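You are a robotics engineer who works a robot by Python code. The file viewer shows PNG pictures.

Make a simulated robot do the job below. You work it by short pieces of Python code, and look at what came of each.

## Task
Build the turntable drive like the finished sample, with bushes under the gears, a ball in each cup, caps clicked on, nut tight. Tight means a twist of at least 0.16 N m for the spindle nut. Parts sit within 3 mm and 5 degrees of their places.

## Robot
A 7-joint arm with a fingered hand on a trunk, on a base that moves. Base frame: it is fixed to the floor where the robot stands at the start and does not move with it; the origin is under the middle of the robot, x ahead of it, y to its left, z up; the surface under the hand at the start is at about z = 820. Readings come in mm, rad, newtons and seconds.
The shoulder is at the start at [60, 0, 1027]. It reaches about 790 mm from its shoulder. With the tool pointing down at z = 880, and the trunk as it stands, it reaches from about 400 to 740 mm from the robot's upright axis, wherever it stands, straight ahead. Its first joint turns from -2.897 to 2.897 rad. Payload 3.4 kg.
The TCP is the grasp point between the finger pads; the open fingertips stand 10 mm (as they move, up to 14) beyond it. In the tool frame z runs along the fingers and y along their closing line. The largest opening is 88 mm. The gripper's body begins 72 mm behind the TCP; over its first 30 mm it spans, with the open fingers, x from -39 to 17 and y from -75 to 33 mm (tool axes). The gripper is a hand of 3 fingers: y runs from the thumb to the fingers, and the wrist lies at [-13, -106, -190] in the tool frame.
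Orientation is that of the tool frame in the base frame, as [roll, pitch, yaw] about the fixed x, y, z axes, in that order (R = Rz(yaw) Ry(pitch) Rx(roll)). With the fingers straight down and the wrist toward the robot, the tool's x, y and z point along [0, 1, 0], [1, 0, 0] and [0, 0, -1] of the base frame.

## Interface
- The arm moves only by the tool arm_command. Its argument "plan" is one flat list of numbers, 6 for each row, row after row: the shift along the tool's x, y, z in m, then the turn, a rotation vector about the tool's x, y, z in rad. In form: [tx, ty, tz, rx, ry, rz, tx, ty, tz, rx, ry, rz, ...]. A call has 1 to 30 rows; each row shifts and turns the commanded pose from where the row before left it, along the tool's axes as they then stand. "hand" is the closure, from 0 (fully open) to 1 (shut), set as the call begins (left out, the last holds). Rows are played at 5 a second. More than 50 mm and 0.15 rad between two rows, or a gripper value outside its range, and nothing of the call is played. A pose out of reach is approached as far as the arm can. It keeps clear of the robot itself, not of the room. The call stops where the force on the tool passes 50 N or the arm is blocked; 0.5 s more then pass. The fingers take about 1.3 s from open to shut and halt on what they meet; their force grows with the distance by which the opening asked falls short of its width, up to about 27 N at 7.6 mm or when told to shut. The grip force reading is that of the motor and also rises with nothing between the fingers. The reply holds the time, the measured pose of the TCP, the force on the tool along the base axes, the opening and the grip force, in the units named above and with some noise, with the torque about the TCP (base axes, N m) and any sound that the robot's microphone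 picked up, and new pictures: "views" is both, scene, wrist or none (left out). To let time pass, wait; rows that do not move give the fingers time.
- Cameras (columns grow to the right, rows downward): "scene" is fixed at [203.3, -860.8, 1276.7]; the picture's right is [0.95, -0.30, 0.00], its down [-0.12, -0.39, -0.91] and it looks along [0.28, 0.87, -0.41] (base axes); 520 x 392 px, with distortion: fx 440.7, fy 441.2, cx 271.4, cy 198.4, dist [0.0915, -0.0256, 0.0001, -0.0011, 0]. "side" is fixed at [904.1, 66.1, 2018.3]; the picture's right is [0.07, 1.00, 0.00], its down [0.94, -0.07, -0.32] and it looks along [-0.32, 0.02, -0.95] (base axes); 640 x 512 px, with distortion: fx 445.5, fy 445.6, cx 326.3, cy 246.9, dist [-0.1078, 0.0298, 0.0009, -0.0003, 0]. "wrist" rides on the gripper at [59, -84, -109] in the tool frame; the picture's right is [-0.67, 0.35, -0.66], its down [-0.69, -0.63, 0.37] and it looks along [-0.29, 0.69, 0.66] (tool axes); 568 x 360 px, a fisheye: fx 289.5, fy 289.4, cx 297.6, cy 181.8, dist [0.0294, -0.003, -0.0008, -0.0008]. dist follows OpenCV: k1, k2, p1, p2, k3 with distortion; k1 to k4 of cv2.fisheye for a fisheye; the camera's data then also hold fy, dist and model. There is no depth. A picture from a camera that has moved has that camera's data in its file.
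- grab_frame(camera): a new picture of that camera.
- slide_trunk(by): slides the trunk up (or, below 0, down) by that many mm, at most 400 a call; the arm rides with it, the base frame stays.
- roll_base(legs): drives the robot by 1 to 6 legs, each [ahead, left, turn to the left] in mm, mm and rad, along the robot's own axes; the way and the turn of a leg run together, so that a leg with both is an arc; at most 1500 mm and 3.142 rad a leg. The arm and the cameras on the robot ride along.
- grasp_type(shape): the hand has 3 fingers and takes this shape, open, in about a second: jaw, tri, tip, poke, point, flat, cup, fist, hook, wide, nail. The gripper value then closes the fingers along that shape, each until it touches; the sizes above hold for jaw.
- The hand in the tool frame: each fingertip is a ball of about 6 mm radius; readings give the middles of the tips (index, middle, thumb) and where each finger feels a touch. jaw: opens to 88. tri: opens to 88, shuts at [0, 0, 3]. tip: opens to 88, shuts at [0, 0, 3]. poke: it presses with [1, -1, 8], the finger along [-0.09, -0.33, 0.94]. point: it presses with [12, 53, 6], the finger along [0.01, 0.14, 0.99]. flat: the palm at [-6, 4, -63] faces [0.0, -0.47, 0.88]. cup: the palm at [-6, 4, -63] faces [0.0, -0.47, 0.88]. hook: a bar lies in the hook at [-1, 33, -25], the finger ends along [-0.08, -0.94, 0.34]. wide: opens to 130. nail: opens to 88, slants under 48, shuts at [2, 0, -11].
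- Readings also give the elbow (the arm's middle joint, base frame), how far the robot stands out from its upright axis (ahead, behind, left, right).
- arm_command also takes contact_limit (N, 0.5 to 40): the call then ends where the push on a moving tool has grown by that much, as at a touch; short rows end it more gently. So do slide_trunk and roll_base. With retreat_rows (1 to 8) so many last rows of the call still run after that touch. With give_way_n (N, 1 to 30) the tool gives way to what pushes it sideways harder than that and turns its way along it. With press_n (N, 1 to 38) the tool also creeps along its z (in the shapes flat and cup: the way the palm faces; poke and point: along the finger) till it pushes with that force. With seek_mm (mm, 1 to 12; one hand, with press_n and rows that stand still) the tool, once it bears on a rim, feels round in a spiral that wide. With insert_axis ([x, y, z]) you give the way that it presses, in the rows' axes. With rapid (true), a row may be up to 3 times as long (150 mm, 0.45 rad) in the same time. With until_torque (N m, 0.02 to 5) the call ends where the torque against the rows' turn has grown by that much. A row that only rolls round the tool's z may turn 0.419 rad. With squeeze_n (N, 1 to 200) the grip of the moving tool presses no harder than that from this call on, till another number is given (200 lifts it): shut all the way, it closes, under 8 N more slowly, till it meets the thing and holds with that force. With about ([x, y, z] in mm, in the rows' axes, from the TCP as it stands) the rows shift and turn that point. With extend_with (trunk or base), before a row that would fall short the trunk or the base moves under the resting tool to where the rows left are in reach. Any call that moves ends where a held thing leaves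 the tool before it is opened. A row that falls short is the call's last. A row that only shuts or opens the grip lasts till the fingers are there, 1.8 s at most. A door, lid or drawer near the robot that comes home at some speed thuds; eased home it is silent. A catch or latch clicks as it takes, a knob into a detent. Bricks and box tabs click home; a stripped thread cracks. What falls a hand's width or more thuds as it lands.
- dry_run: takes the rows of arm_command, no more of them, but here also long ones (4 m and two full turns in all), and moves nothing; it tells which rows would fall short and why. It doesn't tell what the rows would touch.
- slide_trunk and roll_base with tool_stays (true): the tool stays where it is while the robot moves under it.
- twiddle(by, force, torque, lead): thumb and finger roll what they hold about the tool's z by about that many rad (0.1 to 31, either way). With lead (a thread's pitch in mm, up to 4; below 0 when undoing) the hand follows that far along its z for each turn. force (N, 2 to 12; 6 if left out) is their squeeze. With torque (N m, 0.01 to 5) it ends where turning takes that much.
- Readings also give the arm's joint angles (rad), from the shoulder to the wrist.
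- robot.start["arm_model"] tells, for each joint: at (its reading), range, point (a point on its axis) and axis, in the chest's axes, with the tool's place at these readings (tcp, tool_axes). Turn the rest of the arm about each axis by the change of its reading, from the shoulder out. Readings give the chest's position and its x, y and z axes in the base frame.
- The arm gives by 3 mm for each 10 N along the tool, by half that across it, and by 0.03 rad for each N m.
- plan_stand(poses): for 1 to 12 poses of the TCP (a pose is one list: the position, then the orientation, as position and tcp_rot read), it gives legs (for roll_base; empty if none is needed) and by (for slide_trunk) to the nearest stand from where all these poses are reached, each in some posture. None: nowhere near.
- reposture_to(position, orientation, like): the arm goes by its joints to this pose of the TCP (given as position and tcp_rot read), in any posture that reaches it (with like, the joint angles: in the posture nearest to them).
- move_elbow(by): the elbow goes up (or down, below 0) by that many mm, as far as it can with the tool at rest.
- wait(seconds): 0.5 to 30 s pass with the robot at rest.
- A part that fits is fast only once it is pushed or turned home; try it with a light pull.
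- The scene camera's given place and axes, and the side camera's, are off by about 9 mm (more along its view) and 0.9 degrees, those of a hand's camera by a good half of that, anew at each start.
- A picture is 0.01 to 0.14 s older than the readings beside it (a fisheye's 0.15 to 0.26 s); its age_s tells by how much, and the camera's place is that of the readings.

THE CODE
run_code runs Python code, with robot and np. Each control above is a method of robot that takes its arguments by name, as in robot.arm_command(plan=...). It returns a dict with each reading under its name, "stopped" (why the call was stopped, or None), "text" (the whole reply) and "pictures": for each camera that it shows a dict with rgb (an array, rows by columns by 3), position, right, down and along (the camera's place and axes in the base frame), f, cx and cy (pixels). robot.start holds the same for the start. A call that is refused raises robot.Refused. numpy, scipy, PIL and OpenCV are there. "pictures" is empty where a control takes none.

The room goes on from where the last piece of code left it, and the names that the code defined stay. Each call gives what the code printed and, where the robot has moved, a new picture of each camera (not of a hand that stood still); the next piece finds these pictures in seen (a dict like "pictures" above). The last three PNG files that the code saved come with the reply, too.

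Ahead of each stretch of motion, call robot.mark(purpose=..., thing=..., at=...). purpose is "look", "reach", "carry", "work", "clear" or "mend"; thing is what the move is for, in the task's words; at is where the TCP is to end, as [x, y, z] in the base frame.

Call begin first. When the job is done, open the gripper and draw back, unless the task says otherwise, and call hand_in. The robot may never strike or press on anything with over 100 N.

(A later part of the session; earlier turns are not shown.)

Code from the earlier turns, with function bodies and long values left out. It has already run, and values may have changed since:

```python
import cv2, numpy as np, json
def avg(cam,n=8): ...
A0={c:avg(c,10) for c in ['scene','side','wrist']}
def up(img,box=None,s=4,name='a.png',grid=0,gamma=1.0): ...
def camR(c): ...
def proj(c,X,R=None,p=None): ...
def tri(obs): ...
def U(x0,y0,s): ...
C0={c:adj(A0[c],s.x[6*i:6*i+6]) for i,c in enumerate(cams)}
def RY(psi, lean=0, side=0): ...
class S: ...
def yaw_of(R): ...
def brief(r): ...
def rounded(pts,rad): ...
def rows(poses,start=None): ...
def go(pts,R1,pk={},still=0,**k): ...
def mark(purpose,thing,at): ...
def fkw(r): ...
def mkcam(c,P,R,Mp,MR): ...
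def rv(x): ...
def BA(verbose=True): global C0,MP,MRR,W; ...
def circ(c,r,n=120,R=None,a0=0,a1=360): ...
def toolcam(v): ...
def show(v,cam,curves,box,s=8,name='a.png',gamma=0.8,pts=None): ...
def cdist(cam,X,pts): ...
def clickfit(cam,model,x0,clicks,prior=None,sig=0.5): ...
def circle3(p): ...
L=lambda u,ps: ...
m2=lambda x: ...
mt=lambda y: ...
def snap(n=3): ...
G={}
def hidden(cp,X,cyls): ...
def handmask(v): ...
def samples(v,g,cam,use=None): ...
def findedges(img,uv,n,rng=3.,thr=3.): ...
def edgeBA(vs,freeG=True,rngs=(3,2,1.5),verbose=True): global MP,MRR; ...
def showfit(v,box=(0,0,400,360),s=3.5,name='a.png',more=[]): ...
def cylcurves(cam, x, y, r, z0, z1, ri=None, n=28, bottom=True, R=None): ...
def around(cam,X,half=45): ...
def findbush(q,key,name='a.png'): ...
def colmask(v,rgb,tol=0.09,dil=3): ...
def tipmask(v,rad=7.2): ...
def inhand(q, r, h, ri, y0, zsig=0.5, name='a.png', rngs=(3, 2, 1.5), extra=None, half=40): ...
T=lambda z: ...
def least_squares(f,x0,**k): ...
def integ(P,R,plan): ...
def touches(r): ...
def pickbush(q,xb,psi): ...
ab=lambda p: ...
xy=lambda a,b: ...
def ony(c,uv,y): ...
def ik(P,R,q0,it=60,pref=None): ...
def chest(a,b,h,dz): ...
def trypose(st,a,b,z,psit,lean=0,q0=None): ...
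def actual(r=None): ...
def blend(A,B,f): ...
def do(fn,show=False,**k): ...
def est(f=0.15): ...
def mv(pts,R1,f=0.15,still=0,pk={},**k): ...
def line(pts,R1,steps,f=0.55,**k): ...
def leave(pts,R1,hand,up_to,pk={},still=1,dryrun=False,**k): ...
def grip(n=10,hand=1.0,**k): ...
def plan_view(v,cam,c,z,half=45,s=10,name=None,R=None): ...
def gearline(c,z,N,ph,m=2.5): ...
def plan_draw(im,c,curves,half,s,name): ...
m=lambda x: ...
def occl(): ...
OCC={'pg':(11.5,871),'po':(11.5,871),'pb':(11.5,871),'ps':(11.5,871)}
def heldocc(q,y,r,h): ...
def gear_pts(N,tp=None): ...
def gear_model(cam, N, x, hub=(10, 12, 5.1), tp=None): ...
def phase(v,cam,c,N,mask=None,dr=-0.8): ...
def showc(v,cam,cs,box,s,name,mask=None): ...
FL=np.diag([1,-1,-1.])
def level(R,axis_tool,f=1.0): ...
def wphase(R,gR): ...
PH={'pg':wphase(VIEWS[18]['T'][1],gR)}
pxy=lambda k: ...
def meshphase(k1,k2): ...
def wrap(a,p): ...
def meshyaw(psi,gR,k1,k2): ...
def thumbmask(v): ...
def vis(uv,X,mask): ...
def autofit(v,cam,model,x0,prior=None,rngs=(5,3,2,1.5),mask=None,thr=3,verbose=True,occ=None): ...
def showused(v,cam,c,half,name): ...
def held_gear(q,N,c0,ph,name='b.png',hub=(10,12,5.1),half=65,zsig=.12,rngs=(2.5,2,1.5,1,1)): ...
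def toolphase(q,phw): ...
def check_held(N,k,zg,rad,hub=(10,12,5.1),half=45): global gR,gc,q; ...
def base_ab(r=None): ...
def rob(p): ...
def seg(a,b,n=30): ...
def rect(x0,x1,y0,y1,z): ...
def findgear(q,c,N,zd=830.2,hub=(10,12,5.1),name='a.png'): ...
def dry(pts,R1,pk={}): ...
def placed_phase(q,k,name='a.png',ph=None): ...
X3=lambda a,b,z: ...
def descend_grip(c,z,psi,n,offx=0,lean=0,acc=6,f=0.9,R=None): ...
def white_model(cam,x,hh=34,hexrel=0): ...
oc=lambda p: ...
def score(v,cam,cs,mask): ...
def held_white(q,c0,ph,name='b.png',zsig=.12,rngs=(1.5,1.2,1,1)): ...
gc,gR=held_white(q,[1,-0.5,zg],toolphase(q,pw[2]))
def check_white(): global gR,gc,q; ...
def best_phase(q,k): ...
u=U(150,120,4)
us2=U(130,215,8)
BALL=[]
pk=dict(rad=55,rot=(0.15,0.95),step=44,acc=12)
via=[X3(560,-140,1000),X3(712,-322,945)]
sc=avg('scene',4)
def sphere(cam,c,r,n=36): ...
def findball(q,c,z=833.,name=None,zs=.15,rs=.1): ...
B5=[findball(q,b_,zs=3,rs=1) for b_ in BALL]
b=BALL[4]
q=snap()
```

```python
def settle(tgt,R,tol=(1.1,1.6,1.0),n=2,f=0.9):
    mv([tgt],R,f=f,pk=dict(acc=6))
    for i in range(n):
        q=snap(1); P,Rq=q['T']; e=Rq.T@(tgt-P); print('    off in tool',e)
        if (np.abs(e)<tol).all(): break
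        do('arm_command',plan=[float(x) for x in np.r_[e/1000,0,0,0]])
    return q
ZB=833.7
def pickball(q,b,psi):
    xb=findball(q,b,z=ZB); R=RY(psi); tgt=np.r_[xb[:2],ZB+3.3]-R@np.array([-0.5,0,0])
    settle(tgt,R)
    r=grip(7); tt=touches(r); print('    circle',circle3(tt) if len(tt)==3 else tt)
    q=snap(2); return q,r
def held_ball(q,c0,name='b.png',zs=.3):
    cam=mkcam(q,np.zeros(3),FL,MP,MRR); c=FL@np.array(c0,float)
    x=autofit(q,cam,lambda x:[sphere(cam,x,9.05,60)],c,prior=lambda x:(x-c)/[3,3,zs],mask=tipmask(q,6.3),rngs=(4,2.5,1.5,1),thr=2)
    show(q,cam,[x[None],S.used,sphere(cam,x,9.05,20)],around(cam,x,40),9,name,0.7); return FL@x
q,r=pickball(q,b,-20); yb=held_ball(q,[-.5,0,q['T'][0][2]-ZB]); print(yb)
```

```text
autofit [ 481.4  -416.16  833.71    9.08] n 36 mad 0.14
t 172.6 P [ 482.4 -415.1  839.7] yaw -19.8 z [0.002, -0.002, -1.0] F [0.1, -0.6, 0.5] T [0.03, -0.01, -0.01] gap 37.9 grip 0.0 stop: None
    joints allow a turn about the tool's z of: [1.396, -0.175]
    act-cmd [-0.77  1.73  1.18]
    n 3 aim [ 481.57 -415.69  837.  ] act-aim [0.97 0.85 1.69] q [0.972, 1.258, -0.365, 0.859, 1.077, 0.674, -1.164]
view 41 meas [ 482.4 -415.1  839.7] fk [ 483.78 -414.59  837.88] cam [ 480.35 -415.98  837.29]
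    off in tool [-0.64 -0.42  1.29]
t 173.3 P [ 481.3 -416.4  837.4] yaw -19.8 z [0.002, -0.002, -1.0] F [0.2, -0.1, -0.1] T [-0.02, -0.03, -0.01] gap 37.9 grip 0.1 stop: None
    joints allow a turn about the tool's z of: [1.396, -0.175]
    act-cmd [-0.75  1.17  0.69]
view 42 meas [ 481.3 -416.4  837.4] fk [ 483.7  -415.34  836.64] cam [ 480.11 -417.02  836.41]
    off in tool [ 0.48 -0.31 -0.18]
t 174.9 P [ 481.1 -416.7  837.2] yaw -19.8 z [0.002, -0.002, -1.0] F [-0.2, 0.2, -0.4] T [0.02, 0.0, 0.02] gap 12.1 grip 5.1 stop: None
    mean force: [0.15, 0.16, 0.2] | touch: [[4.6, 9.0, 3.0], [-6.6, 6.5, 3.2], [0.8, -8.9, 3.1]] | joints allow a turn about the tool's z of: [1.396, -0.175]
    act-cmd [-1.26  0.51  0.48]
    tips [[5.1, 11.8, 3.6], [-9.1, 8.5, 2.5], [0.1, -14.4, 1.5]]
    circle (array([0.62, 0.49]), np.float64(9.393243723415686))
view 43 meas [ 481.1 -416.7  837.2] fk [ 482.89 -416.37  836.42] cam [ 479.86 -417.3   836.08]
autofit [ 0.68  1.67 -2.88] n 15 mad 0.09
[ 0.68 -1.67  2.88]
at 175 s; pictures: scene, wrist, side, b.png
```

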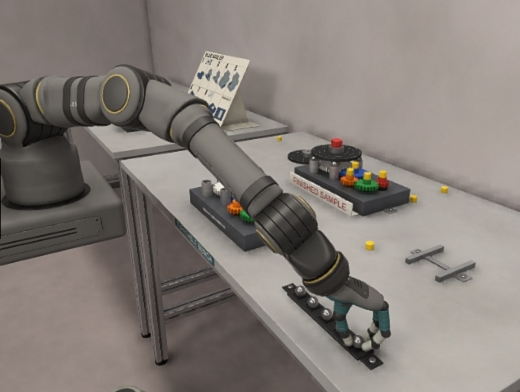

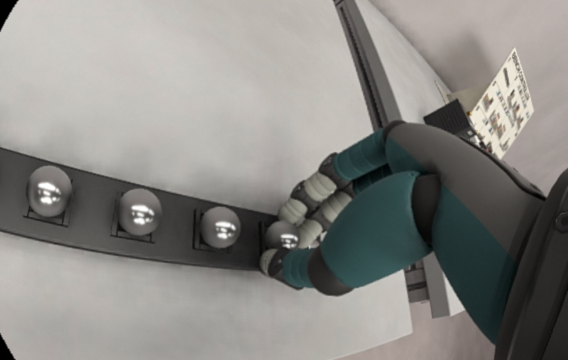

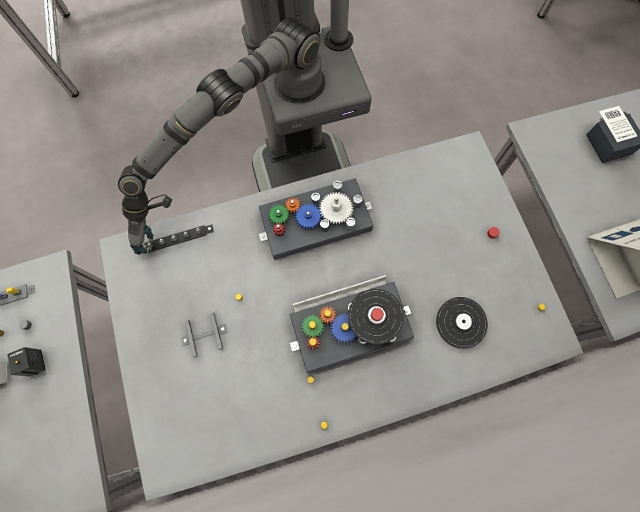

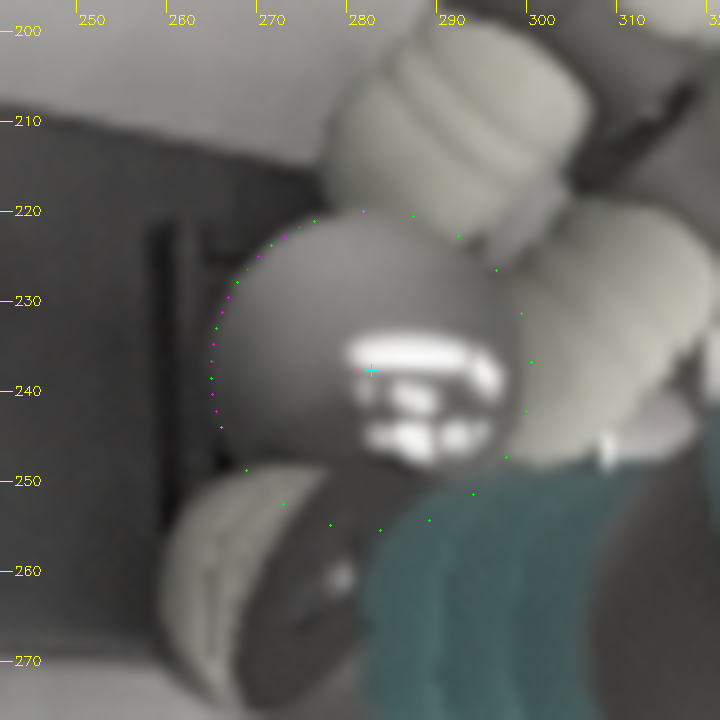

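```python
OCC['ps']=(48,881); BALLS_IN=[]
def occl():
    o=[(G[k+'x'],G[k+'y'],r_,859,z_) for k,(r_,z_) in OCC.items()]+[(G[k+'x'],G[k+'y'],11.5,880,893) for k in ('pg','po','pb','pr')]+[(G['psx'],G['psy'],15,880,915)]
    return o+[(G[k+'x'],G[k+'y'],10.3,895,906) for k in BALLS_IN]+[(G[k+'x'],G[k+'y'],11,890,908) for k in CAPS_ON]
CAPS_ON=[]
def carryball(k,psi,yb,high):
    global q
    R=RY(psi); c=pxy(k); tg=np.r_[c,912]-R@yb; P,_=est(); d=(tg-P)[:2]; d/=np.linalg.norm(d)
    mark('carry','ball',np.r_[c,906])
    via=[[P[0],P[1],high-35],np.r_[tg[:2]-d*150,high],np.r_[tg[:2]-d*8,high],tg]
    mv(via,R,pk=dict(rad=60,step=42,acc=11,rot=(0.1,0.9)),still=1)
    q=snap(2); q['extra']=occl()+heldocc(q,yb-[0,0,9],9,18); edgeBA([q],freeG=False)
    y=held_ball(q,yb,'c.png'); P,Rq=q['T']; print('ball at',P+Rq@y,'cup',c,'in hand',y); return y
yb=np.array([0.7,-1.4,2.9]); yb=carryball('c3',-15,yb,980)
```

```text
t 180.2 P [408.  179.  915.1] yaw -14.8 z [0.001, -0.005, -1.0] F [-0.5, 0.1, -1.1] T [-0.02, 0.0, 0.03] gap 7.9 grip 6.9 stop: None
    touch: [[4.7, 8.7, 4.0], [-4.4, 4.5, 4.2], [2.8, -9.5, 2.8]] | joints allow a turn about the tool's z of: [2.967, -6.283]
    act-cmd [-2.14  2.26  0.66]
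    n 22 aim [409.64 177.38 914.9 ] act-aim [-1.82  2.24  0.6 ] q [-1.075, 0.354, -0.801, 2.281, -0.949, 0.274, 1.731]
view 44 meas [408.  179.  915.1] fk [408.74 180.24 916.1 ] cam [407.39 179.66 915.14]
n 91 mad 0.26 D [ 0.29  0.55 -0.14 -0.01  0.01  0.03] T [408.34 180.18 915.31]
autofit [ 2.13  1.17 -2.9 ] n 14 mad 0.10
ball at [407.76 182.53 912.39] cup [408.47 178.42] in hand [ 2.13 -1.17  2.9 ]
at 180 s; pictures: scene, wrist, side, c.png
```

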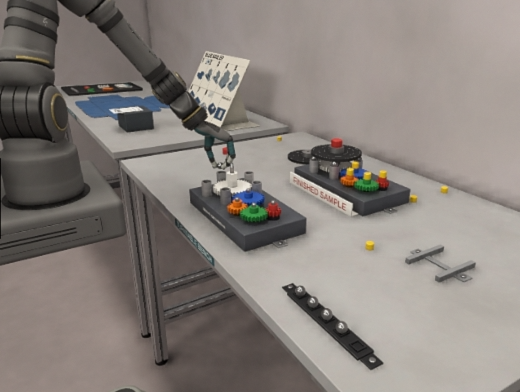

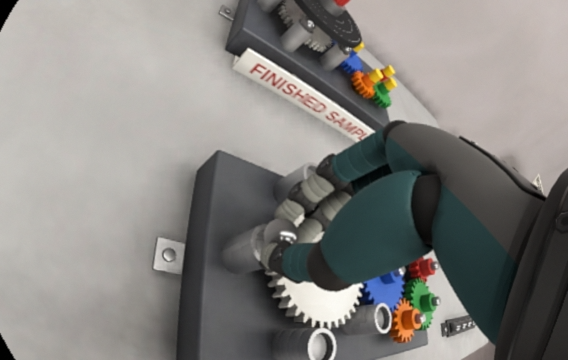

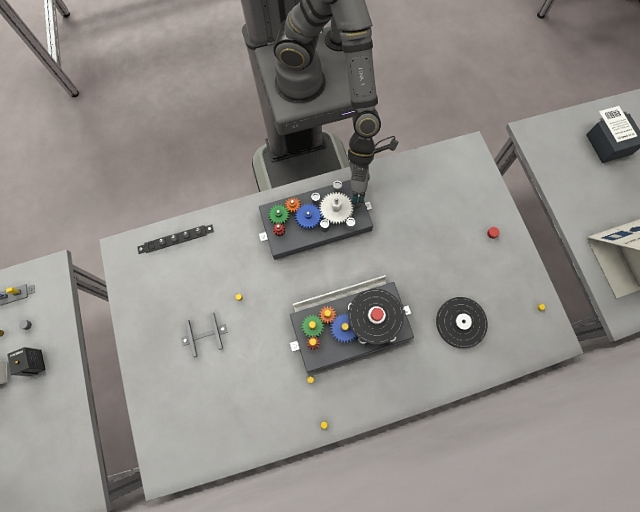

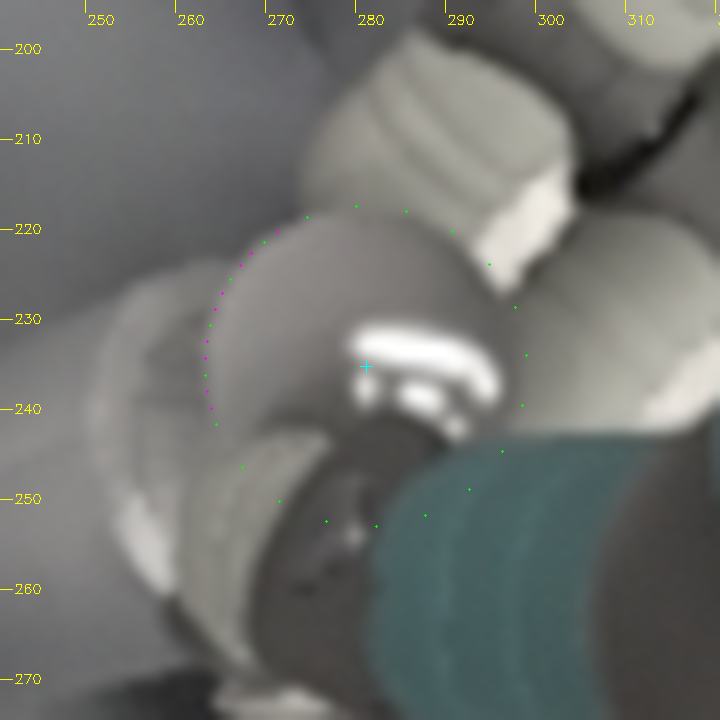

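```python
def lowerball(k,yb):
    global q
    R=q['T'][1]; c=pxy(k); Tb=lambda z:np.r_[c,z]-R@yb
    r=line([Tb(907),Tb(902.6)],R,[2,2],f=0.85,contact_limit=3)
    q=snap(2); q['extra']=occl()+heldocc(q,yb-[0,0,9],9,18); edgeBA([q],freeG=False)
    y=held_ball(q,yb,'c.png'); P,Rq=q['T']; e=P+Rq@y-np.r_[c,896.7]; print('ball off the seat',e); return e,y
e,yb=lowerball('c3',yb)
```

```text
t 181.5 P [411.  174.4 906.2] yaw -14.8 z [0.001, -0.005, -1.0] F [-0.3, 0.2, -0.4] T [0.0, -0.01, -0.01] gap 8.0 grip 7.2 stop: None
    touch: [[4.7, 7.9, 4.2], [-4.7, 4.5, 4.3], [1.4, -9.1, 3.2]] | joints allow a turn about the tool's z of: [2.967, -6.283]
    act-cmd [-0.16  0.44  0.44]
    aim [409.05 176.07 905.51] act-aim [ 0.93 -1.64  0.12]
view 45 meas [411.  174.4 906.2] fk [410.06 174.46 905.26] cam [409.16 174.04 905.62]
n 95 mad 0.26 D [-0.37  0.39 -0.39 -0.01  0.02  0.03] T [409.71 174.69 905.3 ]
autofit [ 1.49 -1.   -2.89] n 13 mad 0.22
ball off the seat [ 2.58 -2.56  5.71]
at 182 s; pictures: scene, wrist, side, c.png
```

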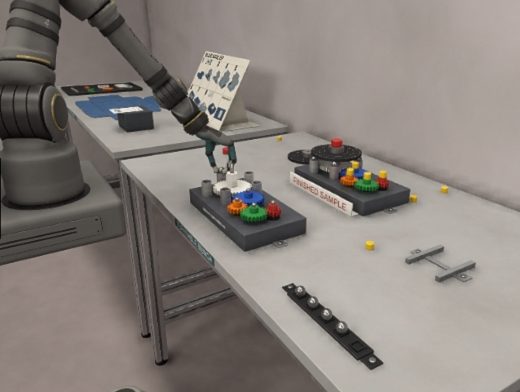

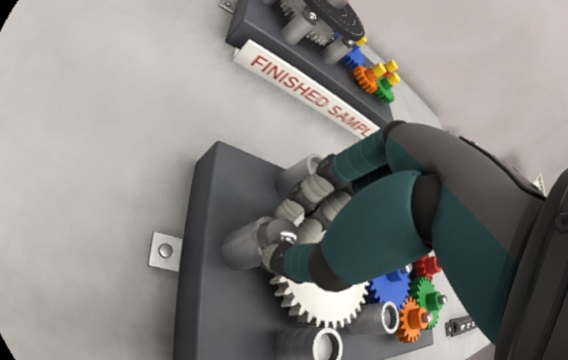

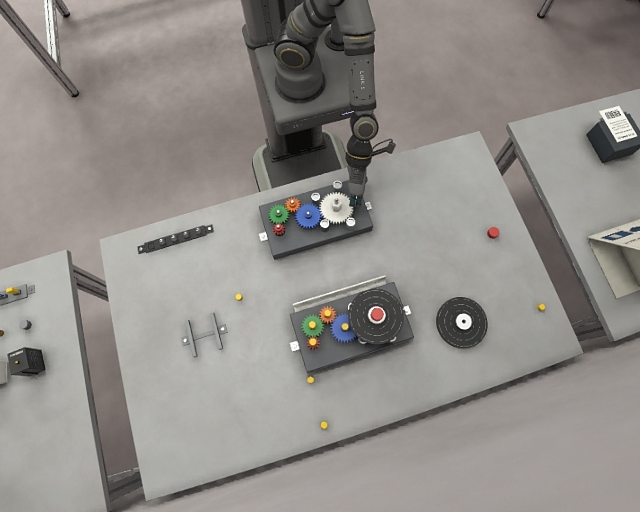

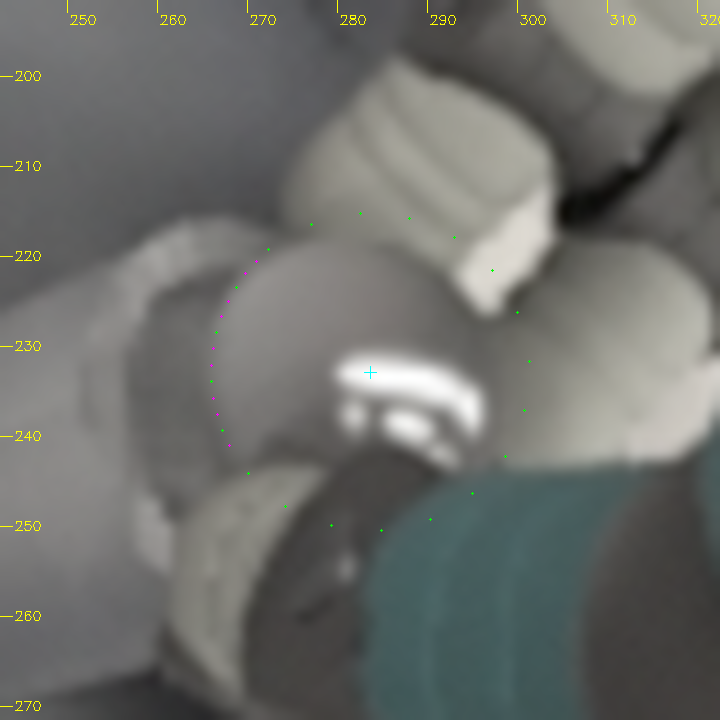

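```python
BALL=[np.array([447.1,-276.1,ZB]),np.array([455.7,-311.1,ZB]),np.array([464.2,-346.0,ZB]),np.array([472.8,-381.0,ZB]),np.array([481.4,-416.1,ZB])]
def toball(i,high,psi=-20):
    global q
    b=BALL[i]; P,_=est(); d=(b-P)[:2]; d/=np.linalg.norm(d); tg=np.r_[b[:2],846]-RY(psi)@np.array([-1,0,0])
    mark('reach','ball',b+[0,0,3])
    leave([np.r_[P[:2]+d*140,high],np.r_[b[:2]-d*10,905],tg],RY(psi),0.58,high,pk=dict(rad=55,step=44,acc=11,rot=(0.15,0.9)))
    q=snap(2); return b
b=toball(3,975); BALLS_IN.append('c3')
sc=avg('scene',3); up(sc['f32'],(190,155,290,215),10,'a.png',10,0.8)
findball(q,b,z=ZB,name='b.png')
```

```text
t 188.1 P [ 474.3 -378.9  846.6] yaw -20.0 z [-0.001, -0.001, -1.0] F [0.2, -0.1, -0.1] T [-0.02, 0.01, -0.03] gap 34.2 grip 0.1 stop: None
    joints allow a turn about the tool's z of: [1.745, -0.524]
    act-cmd [0.71 0.9  0.39]
    n 21 aim [ 473.14 -380.06  846.  ] act-aim [0.5  0.81 0.09] q [1.03, 1.058, -0.127, 1.166, 0.922, 0.501, -1.216]
view 46 meas [ 474.3 -378.9  846.6] fk [ 474.09 -379.61  845.78] cam [ 472.98 -380.01  845.6 ]
autofit [ 473.27 -380.25  833.72    9.1 ] n 30 mad 0.09
at 188 s; pictures: scene, wrist, side, a.png, b.png
```

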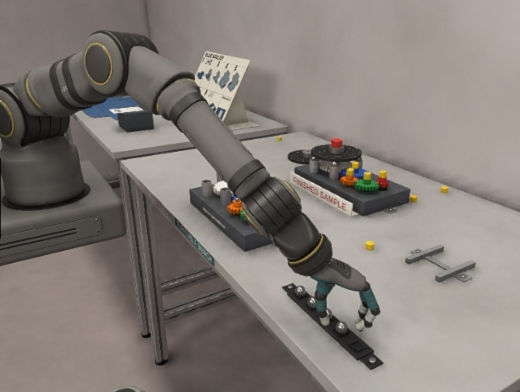

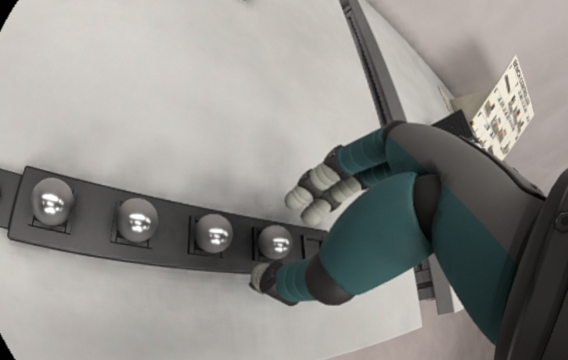

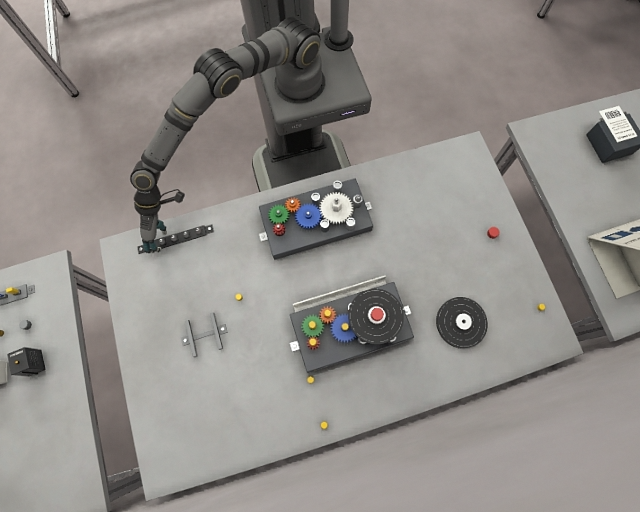

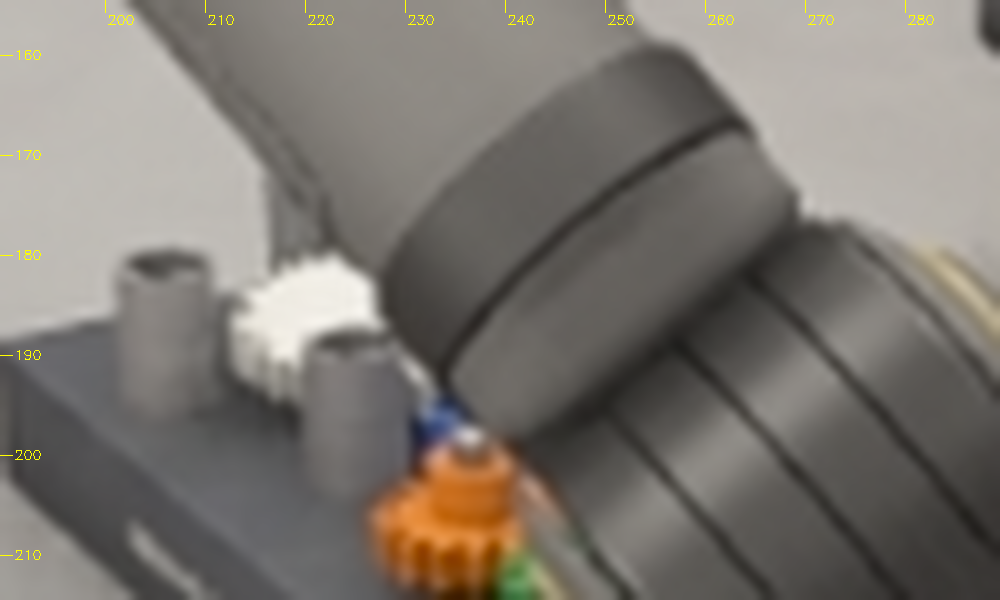

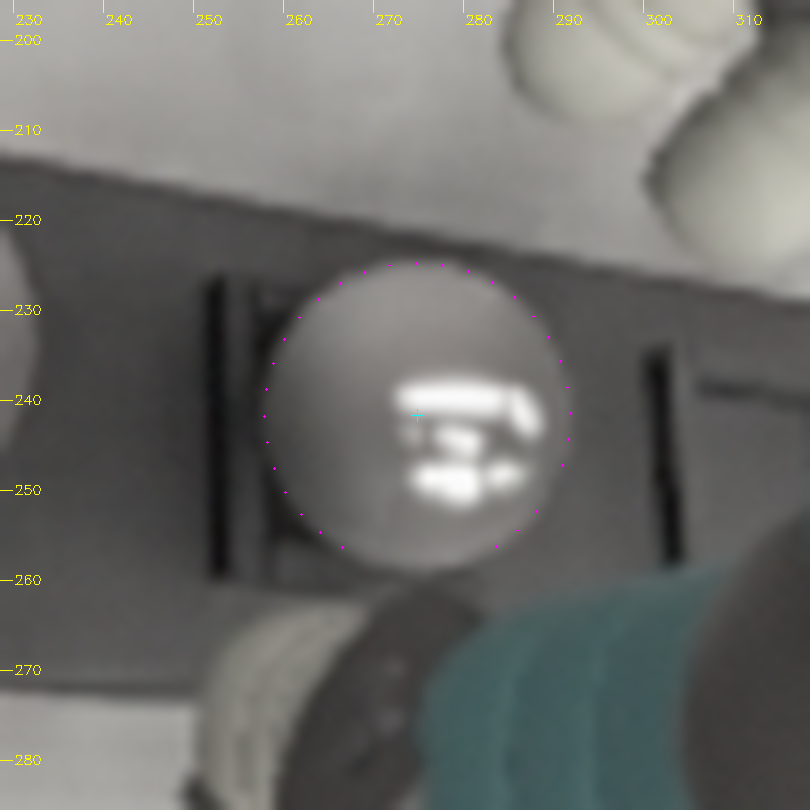

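```python
def held_ball(q,c0,name='b.png',zs=.2):
    cam=mkcam(q,np.zeros(3),FL,MP,MRR); c=FL@np.array(c0,float); mk=thumbmask(q)
    cand=[c+[dx,dy,0] for dx in np.arange(-3,3.1,.5) for dy in np.arange(-2,2.1,.5)]
    c1=cand[int(np.argmax([score(q,cam,[sphere(cam,x,9.05,60)],mk) for x in cand]))]
    x=autofit(q,cam,lambda x:[sphere(cam,x,9.05,60)],c1,prior=lambda x:(x-c)/[3,3,zs],mask=mk,rngs=(1.5,1),thr=2)
    show(q,cam,[x[None],S.used],around(cam,x,40),7,name,0.7); return FL@x
def pickball(q,b,psi):
    xb=findball(q,b,z=ZB); R=RY(psi); tgt=np.r_[xb[:2],ZB+3.2]-R@np.array([-1.0,0,0])
    settle(tgt,R,f=0.45,tol=(1.2,1.8,1.1))
    r=grip(7); tt=touches(r); print('    circle',circle3(tt) if len(tt)==3 else tt)
    q=snap(2); yb=held_ball(q,[-.5,-1,q['T'][0][2]-ZB]); return q,r,yb
def lowerball(k,yb):
    global q
    R=q['T'][1]; c=pxy(k); Tb=lambda z:np.r_[c,z]-R@yb
    r=line([Tb(907),Tb(902.6)],R,[2,2],f=0.45,contact_limit=3)
    q=snap(2); q['extra']=occl()+heldocc(q,yb-[0,0,9],9,18); edgeBA([q],freeG=False)
    y=held_ball(q,yb,'c.png'); P,Rq=q['T']; e=P+Rq@y-np.r_[c,896.7]; print('ball off the seat',e); return e,y
q,r,yb=pickball(q,b,-20)
if len(touches(r))==3 and abs(yb[0]+1)<3:
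    yb=carryball('c4',-10,yb,975)
    if len(touches(S.last))>=2 and S.last['finger_gap']>4: e,yb=lowerball('c4',yb)
```

```text
autofit [ 473.27 -380.25  833.72    9.1 ] n 30 mad 0.09
t 189.2 P [ 471.9 -380.2  835.7] yaw -19.9 z [0.001, -0.0, -1.0] F [-0.5, 0.3, 0.6] T [0.02, -0.03, 0.01] gap 34.2 grip 0.0 stop: None
    joints allow a turn about the tool's z of: [1.745, -0.524]
    act-cmd [-1.66 -0.37 -0.47]
    n 3 aim [ 473.61 -379.31  836.9 ] act-aim [-2.   -0.6  -0.58] q [1.042, 1.073, -0.11, 1.168, 0.93, 0.483, -1.241]
view 47 meas [ 471.9 -380.2  835.7] fk [ 472.42 -379.62  837.14] cam [ 470.9  -380.22  836.53]
    off in tool [ 1.3   1.51 -0.44]
t 189.7 P [ 474.4 -379.4  835.3] yaw -19.9 z [0.001, -0.0, -1.0] F [-0.3, -0.5, -0.1] T [0.0, 0.02, 0.02] gap 34.2 grip 0.1 stop: None
    joints allow a turn about the tool's z of: [1.745, -0.524]
    act-cmd [-1.28  0.07 -1.34]
view 48 meas [ 474.4 -379.4  835.3] fk [ 474.41 -378.12  836.7 ] cam [ 471.16 -378.89  833.98]
    off in tool [-0.38  0.44 -1.57]
t 190.2 P [ 473.9 -378.8  838.4] yaw -20.0 z [-0.0, 0.001, -1.0] F [-0.9, 0.0, 0.2] T [-0.03, -0.01, -0.03] gap 34.2 grip 0.1 stop: None
    joints allow a turn about the tool's z of: [1.571, -0.524]
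    act-cmd [-1.64  0.52 -0.28]
t 191.7 P [ 474.  -378.9  838.6] yaw -19.9 z [0.001, 0.001, -1.0] F [-0.9, 0.3, -0.4] T [0.0, 0.01, 0.0] gap 11.3 grip 5.8 stop: None
    mean force: [0.15, 0.17, 0.07] | touch: [[3.2, 5.6, 4.3], [-7.5, 6.1, 3.4], [-1.5, -10.3, 2.9]] | joints allow a turn about the tool's z of: [1.571, -0.524]
    act-cmd [-1.54  0.46 -0.18]
    tips [[5.3, 10.6, 3.3], [-8.7, 11.1, 3.4], [0.0, -14.5, 3.9]]
    circle (array([-2.49, -1.36]), np.float64(8.990782529420496))
view 49 meas [ 474.  -378.9  838.6] fk [ 474.85 -378.86  838.85] cam [ 473.61 -378.81  837.77]
autofit [-2.46  1.44 -4.71] n 27 mad 0.11
t 196.9 P [478.2 156.3 914.8] yaw -10.0 z [-0.002, -0.001, -1.0] F [-0.5, 0.3, 0.2] T [-0.01, -0.04, 0.0] gap 10.5 grip 7.2 stop: None
    touch: [[2.8, 5.9, 3.5], [-8.7, 7.4, 3.2], [-1.1, -9.8, 2.9]] | joints allow a turn about the tool's z of: [2.793, -0.175]
    act-cmd [ 0.93  1.13 -1.6 ]
    n 20 aim [476.08 155.8  916.71] act-aim [ 1.24  1.07 -1.62] q [-0.876, 0.538, -0.829, 2.077, 0.166, 0.138, 0.476]
view 50 meas [478.2 156.3 914.8] fk [477.54 157.44 915.59] cam [476.27 155.89 914.88]
n 63 mad 0.21 D [ 0.09  0.34 -0.44  0.01  0.01  0.04] T [477.42 156.89 914.65]
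autofit [-3.88  0.9  -4.71] n 28 mad 0.11
ball at [475.86 153.22 909.95] cup [474.23 153.63] in hand [-3.88 -0.9   4.71]
t 198.2 P [475.3 157.  907.2] yaw -10.0 z [0.0, -0.001, -1.0] F [-1.1, 0.1, -0.3] T [0.01, 0.03, -0.01] gap 10.4 grip 7.3 stop: None
    touch: [[3.1, 5.9, 3.7], [-7.0, 7.2, 3.9], [-0.7, -10.3, 2.9]] | joints allow a turn about the tool's z of: [2.793, -0.175]
    act-cmd [-0.3   0.54 -0.25]
    aim [475.8 157.3 907.3] act-aim [-0.7   0.1   0.56]
view 51 meas [475.3 157.  907.2] fk [475.99 157.81 908.71] cam [473.6  156.44 906.83]
n 53 mad 0.26 D [ 0.27  0.57 -0.32  0.    0.01  0.04] T [475.23 157.66 907.26]
autofit [-3.78  0.93 -4.7 ] n 27 mad 0.20
ball off the seat [-0.57  0.46  5.86]
at 198 s; pictures: scene, wrist, side, b.png, c.png
```

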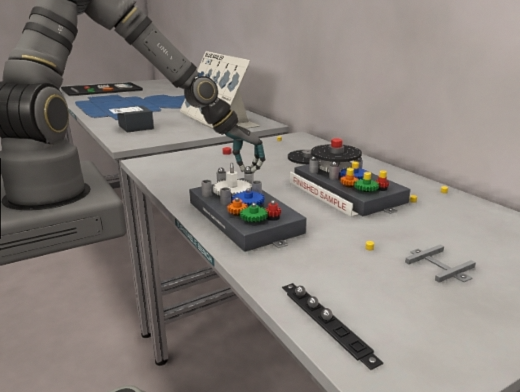

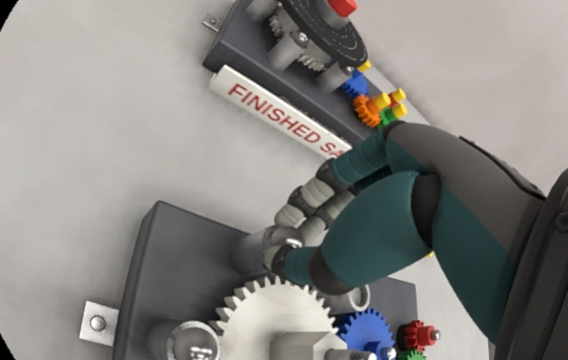

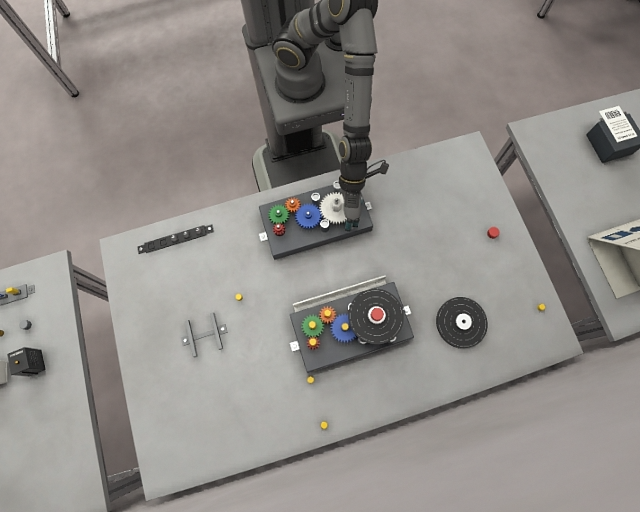

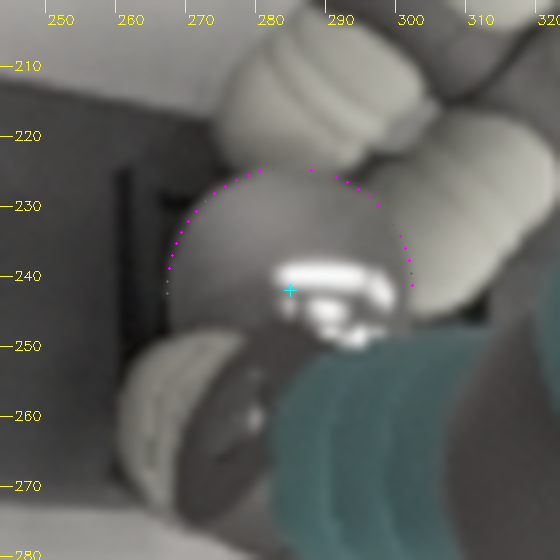

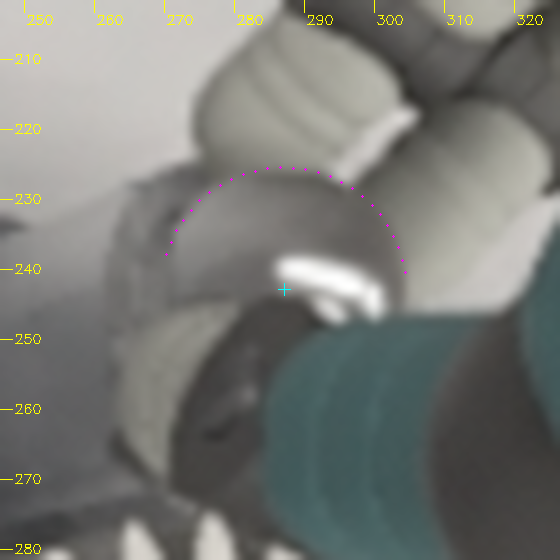

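```python
def settle(tgt,R,tol=(1.6,2.4,1.5),f=0.45):
    mv([tgt],R,f=f,pk=dict(acc=6))
    q=snap(1); P,Rq=q['T']; e=Rq.T@(tgt-P); print('    off in tool',e)
    if not (np.abs(e)<tol).all(): do('arm_command',plan=[float(x) for x in np.r_[0.7*e/1000,0,0,0]])
def pickball(q,b,psi):
    xb=findball(q,b,z=ZB); R=RY(psi); tgt=np.r_[xb[:2],ZB+3.1]-R@np.array([-0.4,0,0])
    settle(tgt,R)
    r=grip(7); tt=touches(r); print('    circle',circle3(tt) if len(tt)==3 else tt)
    q=snap(2); yb=held_ball(q,[-.5,-1,q['T'][0][2]-ZB]); return q,r,yb
def ballcycle(i,prev,k,psi,h1,h2):
    global q,yb,e
    b=toball(i,h1); BALLS_IN.append(prev)
    q,r,yb=pickball(q,b,-20)
    if len(touches(r))>=2 and abs(yb[0]+.5)<3.2:
        yb=carryball(k,psi,yb,h2)
        if len(touches(S.last))>=2 and S.last['finger_gap']>4: e,yb=lowerball(k,yb)
ballcycle(2,'c4','c2',-30,965,965)
```

```text
t 204.0 P [ 467.2 -344.1  846. ] yaw -20.0 z [-0.001, -0.002, -1.0] F [0.3, -0.7, -0.5] T [-0.04, -0.02, 0.0] gap 36.5 grip 0.0 stop: None
    joints allow a turn about the tool's z of: [1.92, -0.873]
    act-cmd [2.62 0.35 0.35]
    n 19 aim [ 464.54 -345.06  846.  ] act-aim [2.62 0.24 0.51] q [1.164, 0.944, 0.138, 1.384, 0.693, 0.318, -1.147]
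view 52 meas [ 467.2 -344.1  846. ] fk [ 468.21 -345.53  847.22] cam [ 466.04 -345.85  846.51]
autofit [ 465.35 -345.2   833.71    9.07] n 27 mad 0.15
t 205.0 P [ 464.1 -344.9  838.9] yaw -20.0 z [-0.001, -0.002, -1.0] F [-0.4, 0.4, 0.3] T [-0.02, -0.05, -0.02] gap 36.5 grip 0.0 stop: None
    joints allow a turn about the tool's z of: [1.92, -0.873]
    act-cmd [-0.35 -0.13  1.81]
    n 3 aim [ 465.49 -344.83  836.8 ] act-aim [-1.35 -0.1   1.65] q [1.182, 0.962, 0.157, 1.388, 0.698, 0.302, -1.169]
view 53 meas [ 464.1 -344.9  838.9] fk [ 465.28 -344.96  838.19] cam [ 463.13 -345.76  837.46]
    off in tool [0.81 1.11 1.38]
t 206.7 P [ 464.  -344.9  838.7] yaw -20.0 z [-0.001, -0.002, -1.0] F [0.4, 0.0, -0.2] T [0.0, -0.03, 0.0] gap 11.9 grip 5.0 stop: None
    mean force: [0.15, -0.06, 0.43] | touch: [[3.1, 8.5, 4.1], [-5.5, 6.6, 4.1], [-0.1, -8.7, 3.1]] | joints allow a turn about the tool's z of: [1.92, -0.873]
    act-cmd [-0.46 -0.38  1.68]
    tips [[4.8, 12.1, 4.8], [-8.7, 11.1, 3.5], [0.0, -13.6, 2.1]]
    circle (array([0.45, 0.1 ]), np.float64(8.812920323445912))
view 54 meas [ 464.  -344.9  838.7] fk [ 465.15 -345.47  838.13] cam [ 462.98 -345.77  837.34]
autofit [-0.23  1.14 -4.4 ] n 28 mad 0.23
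t 211.4 P [361.6 125.  914.9] yaw -29.7 z [0.001, -0.0, -1.0] F [0.4, -0.1, 0.4] T [-0.02, 0.0, -0.03] gap 10.9 grip 7.3 stop: None
    touch: [[4.1, 7.0, 3.9], [-6.5, 6.2, 3.9], [0.2, -9.9, 3.6]] | joints allow a turn about the tool's z of: [3.142, -0.175]
    act-cmd [-2.65 -0.19 -0.42]
    n 19 aim [362.81 125.6  916.4 ] act-aim [-2.61 -0.12 -0.53] q [-0.984, 0.141, -0.691, 2.482, -1.182, 0.503, 2.112]
view 55 meas [361.6 125.  914.9] fk [359.92 125.96 917.03] cam [359.27 124.6  915.5 ]
n 145 mad 0.20 D [-0.35  0.37 -0.74  0.01 -0.01  0.07] T [359.91 125.56 915.07]
autofit [ 1.92  1.32 -4.41] n 27 mad 0.57
ball at [359.71 127.88 910.66] cup [361.72 125.98] in hand [ 1.92 -1.32  4.41]
t 213.6 P [362.3 123.4 908. ] yaw -29.7 z [0.001, -0.0, -1.0] F [1.1, -0.1, -0.2] T [0.0, 0.0, 0.01] gap 9.6 grip 6.9 stop: None
    touch: [[3.2, 7.6, 3.1], [-6.1, 5.8, 3.6], [0.2, -9.0, 3.1]] | joints allow a turn about the tool's z of: [3.142, -0.175]
    act-cmd [-1.13 -0.06  0.79]
    aim [361.91 123.65 907.01] act-aim [ 0.01 -0.03  1.31]
view 56 meas [362.3 123.4 908. ] fk [362.65 123.85 908.84] cam [361.56 122.8  906.23]
n 141 mad 0.18 D [ 0.38  0.37 -0.56  0.02 -0.    0.04] T [362.55 123.72 907.14]
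autofit [-0.35  0.95 -4.4 ] n 21 mad 0.13
ball off the seat [-0.16 -2.09  6.03]
at 214 s; pictures: scene, wrist, side, b.png, c.png
```

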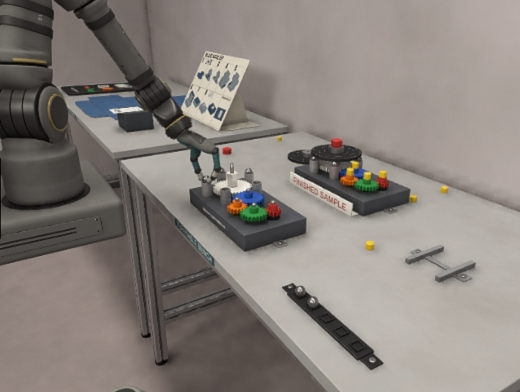

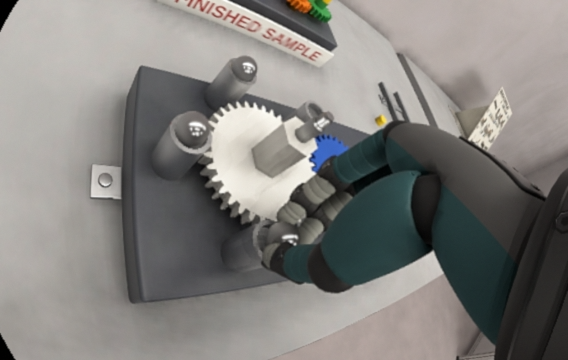

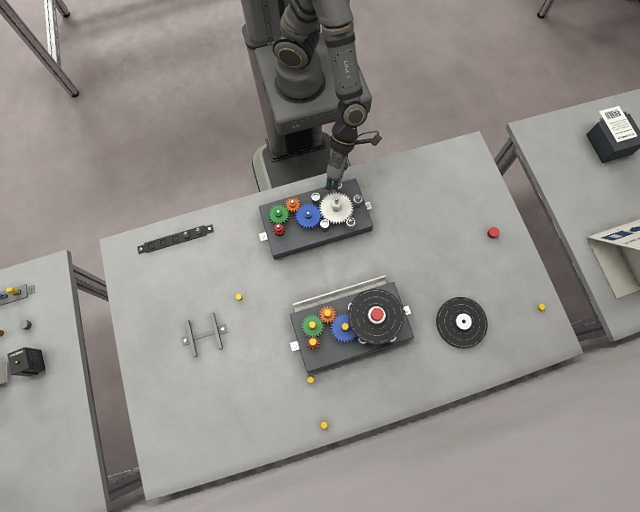

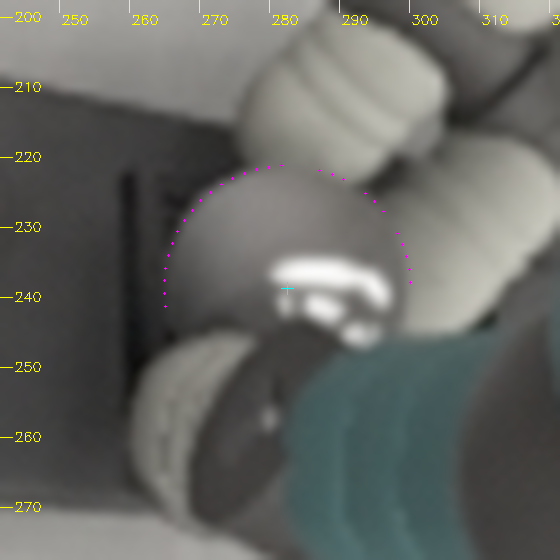

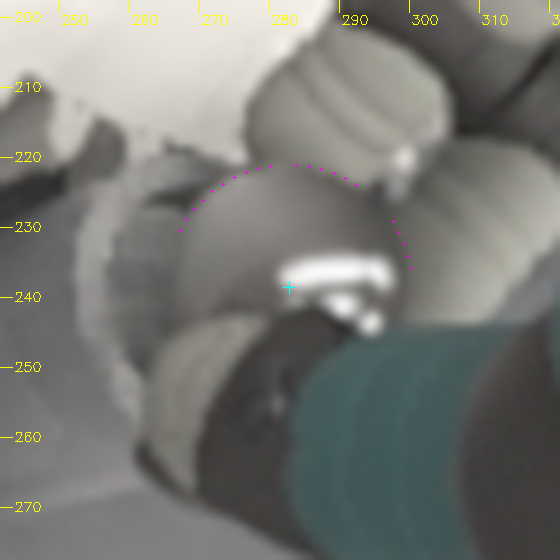

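```python
ballcycle(1,'c2','c5',-15,955,955)
```

```text
t 220.0 P [ 456.4 -311.1  847.1] yaw -20.0 z [0.002, 0.003, -1.0] F [-1.3, -0.3, 1.5] T [0.01, 0.01, -0.02] gap 35.1 grip 0.1 stop: None
    joints allow a turn about the tool's z of: [2.094, -1.222]
    act-cmd [-0.07 -0.89  0.97]
    n 18 aim [ 456.04 -310.16  846.  ] act-aim [-0.22 -0.94  1.04] q [1.454, 0.93, 0.55, 1.578, -0.335, 0.173, -0.333]
view 57 meas [ 456.4 -311.1  847.1] fk [ 456.34 -311.1   847.17] cam [ 454.71 -311.83  846.88]
autofit [ 456.39 -310.66  833.72    9.1 ] n 32 mad 0.12
t 221.2 P [ 456.8 -311.4  837.9] yaw -19.9 z [0.004, 0.005, -1.0] F [-0.4, -0.7, 0.4] T [0.01, 0.01, 0.0] gap 35.1 grip 0.2 stop: None
    joints allow a turn about the tool's z of: [2.094, -1.222]
    act-cmd [ 0.07 -1.13  1.12]
    n 3 aim [ 456.52 -310.29  836.8 ] act-aim [ 0.09 -0.7   0.74] q [1.442, 0.955, 0.538, 1.567, -0.339, 0.157, -0.333]
view 58 meas [ 456.8 -311.4  837.9] fk [ 457.53 -310.57  837.39] cam [ 455.91 -310.58  836.23]
    off in tool [ 0.45 -0.4   0.38]
t 222.6 P [ 456.8 -311.9  837.9] yaw -20.0 z [0.003, 0.002, -1.0] F [-0.2, -1.5, -0.1] T [-0.01, 0.0, 0.02] gap 10.4 grip 5.4 stop: None
    mean force: [0.13, -0.07, 0.24] | touch: [[3.9, 5.5, 4.2], [-6.0, 5.4, 6.9], [-0.2, -11.3, 3.7]] | joints allow a turn about the tool's z of: [2.094, -1.222]
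    act-cmd [ 0.13 -1.65  1.26]
    tips [[4.9, 9.8, 4.0], [-9.6, 8.1, 4.3], [0.6, -16.1, 2.3]]
    circle (array([-0.97, -2.21]), np.float64(9.121632046608434))
view 59 meas [ 456.8 -311.9  837.9] fk [ 457.65 -311.11  837.67] cam [ 455.98 -311.04  836.16]
autofit [-0.27  1.9  -3.54] n 30 mad 0.14
t 226.6 P [475.   84.9 914. ] yaw -15.0 z [0.003, 0.001, -1.0] F [-0.8, 0.1, 0.0] T [0.01, -0.01, 0.01] gap 8.4 grip 7.4 stop: None
    touch: [[3.9, 5.6, 4.1], [-6.2, 3.8, 3.1], [0.4, -11.2, 3.5]] | joints allow a turn about the tool's z of: [2.967, -0.349]
    act-cmd [-1.43  0.64 -0.81]
    n 16 aim [476.57  83.25 915.54] act-aim [-1.31  0.91 -1.18] q [-0.431, 0.384, -0.513, 2.155, -0.984, 0.124, 1.445]
view 60 meas [475.   84.9 914. ] fk [476.62  83.41 914.92] cam [474.92  83.04 914.25]
n 94 mad 0.22 D [ 0.5   0.54 -0.54 -0.02 -0.    0.08] T [476.01  84.32 913.85]
autofit [ 0.01  1.91 -3.56] n 31 mad 0.15
ball at [474.17  84.83 910.29] cup [474.67  83.48] in hand [ 0.01 -1.91  3.56]
t 227.8 P [477.4  82.8 907.1] yaw -15.0 z [0.001, 0.002, -1.0] F [0.6, -0.2, -0.4] T [-0.02, 0.01, 0.0] gap 8.4 grip 7.2 stop: None
    touch: [[3.8, 7.1, 3.5], [-5.2, 4.2, 2.8], [1.1, -10.7, 3.4]] | joints allow a turn about the tool's z of: [2.967, -6.283]
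    act-cmd [-0.37  0.08  0.37]
    aim [476.51  82.98 906.16] act-aim [-0.17 -0.25  0.91]
view 61 meas [477.4  82.8 907.1] fk [476.39  82.66 907.24] cam [475.52  83.07 906.28]
n 86 mad 0.32 D [-1.03  0.69 -0.33 -0.02  0.01  0.07] T [475.41  83.54 906.55]
autofit [ 1.84  4.17 -3.58] n 30 mad 0.37
ball off the seat [-2.81  2.91  6.28]
at 228 s; pictures: scene, wrist, side, b.png, c.png
```

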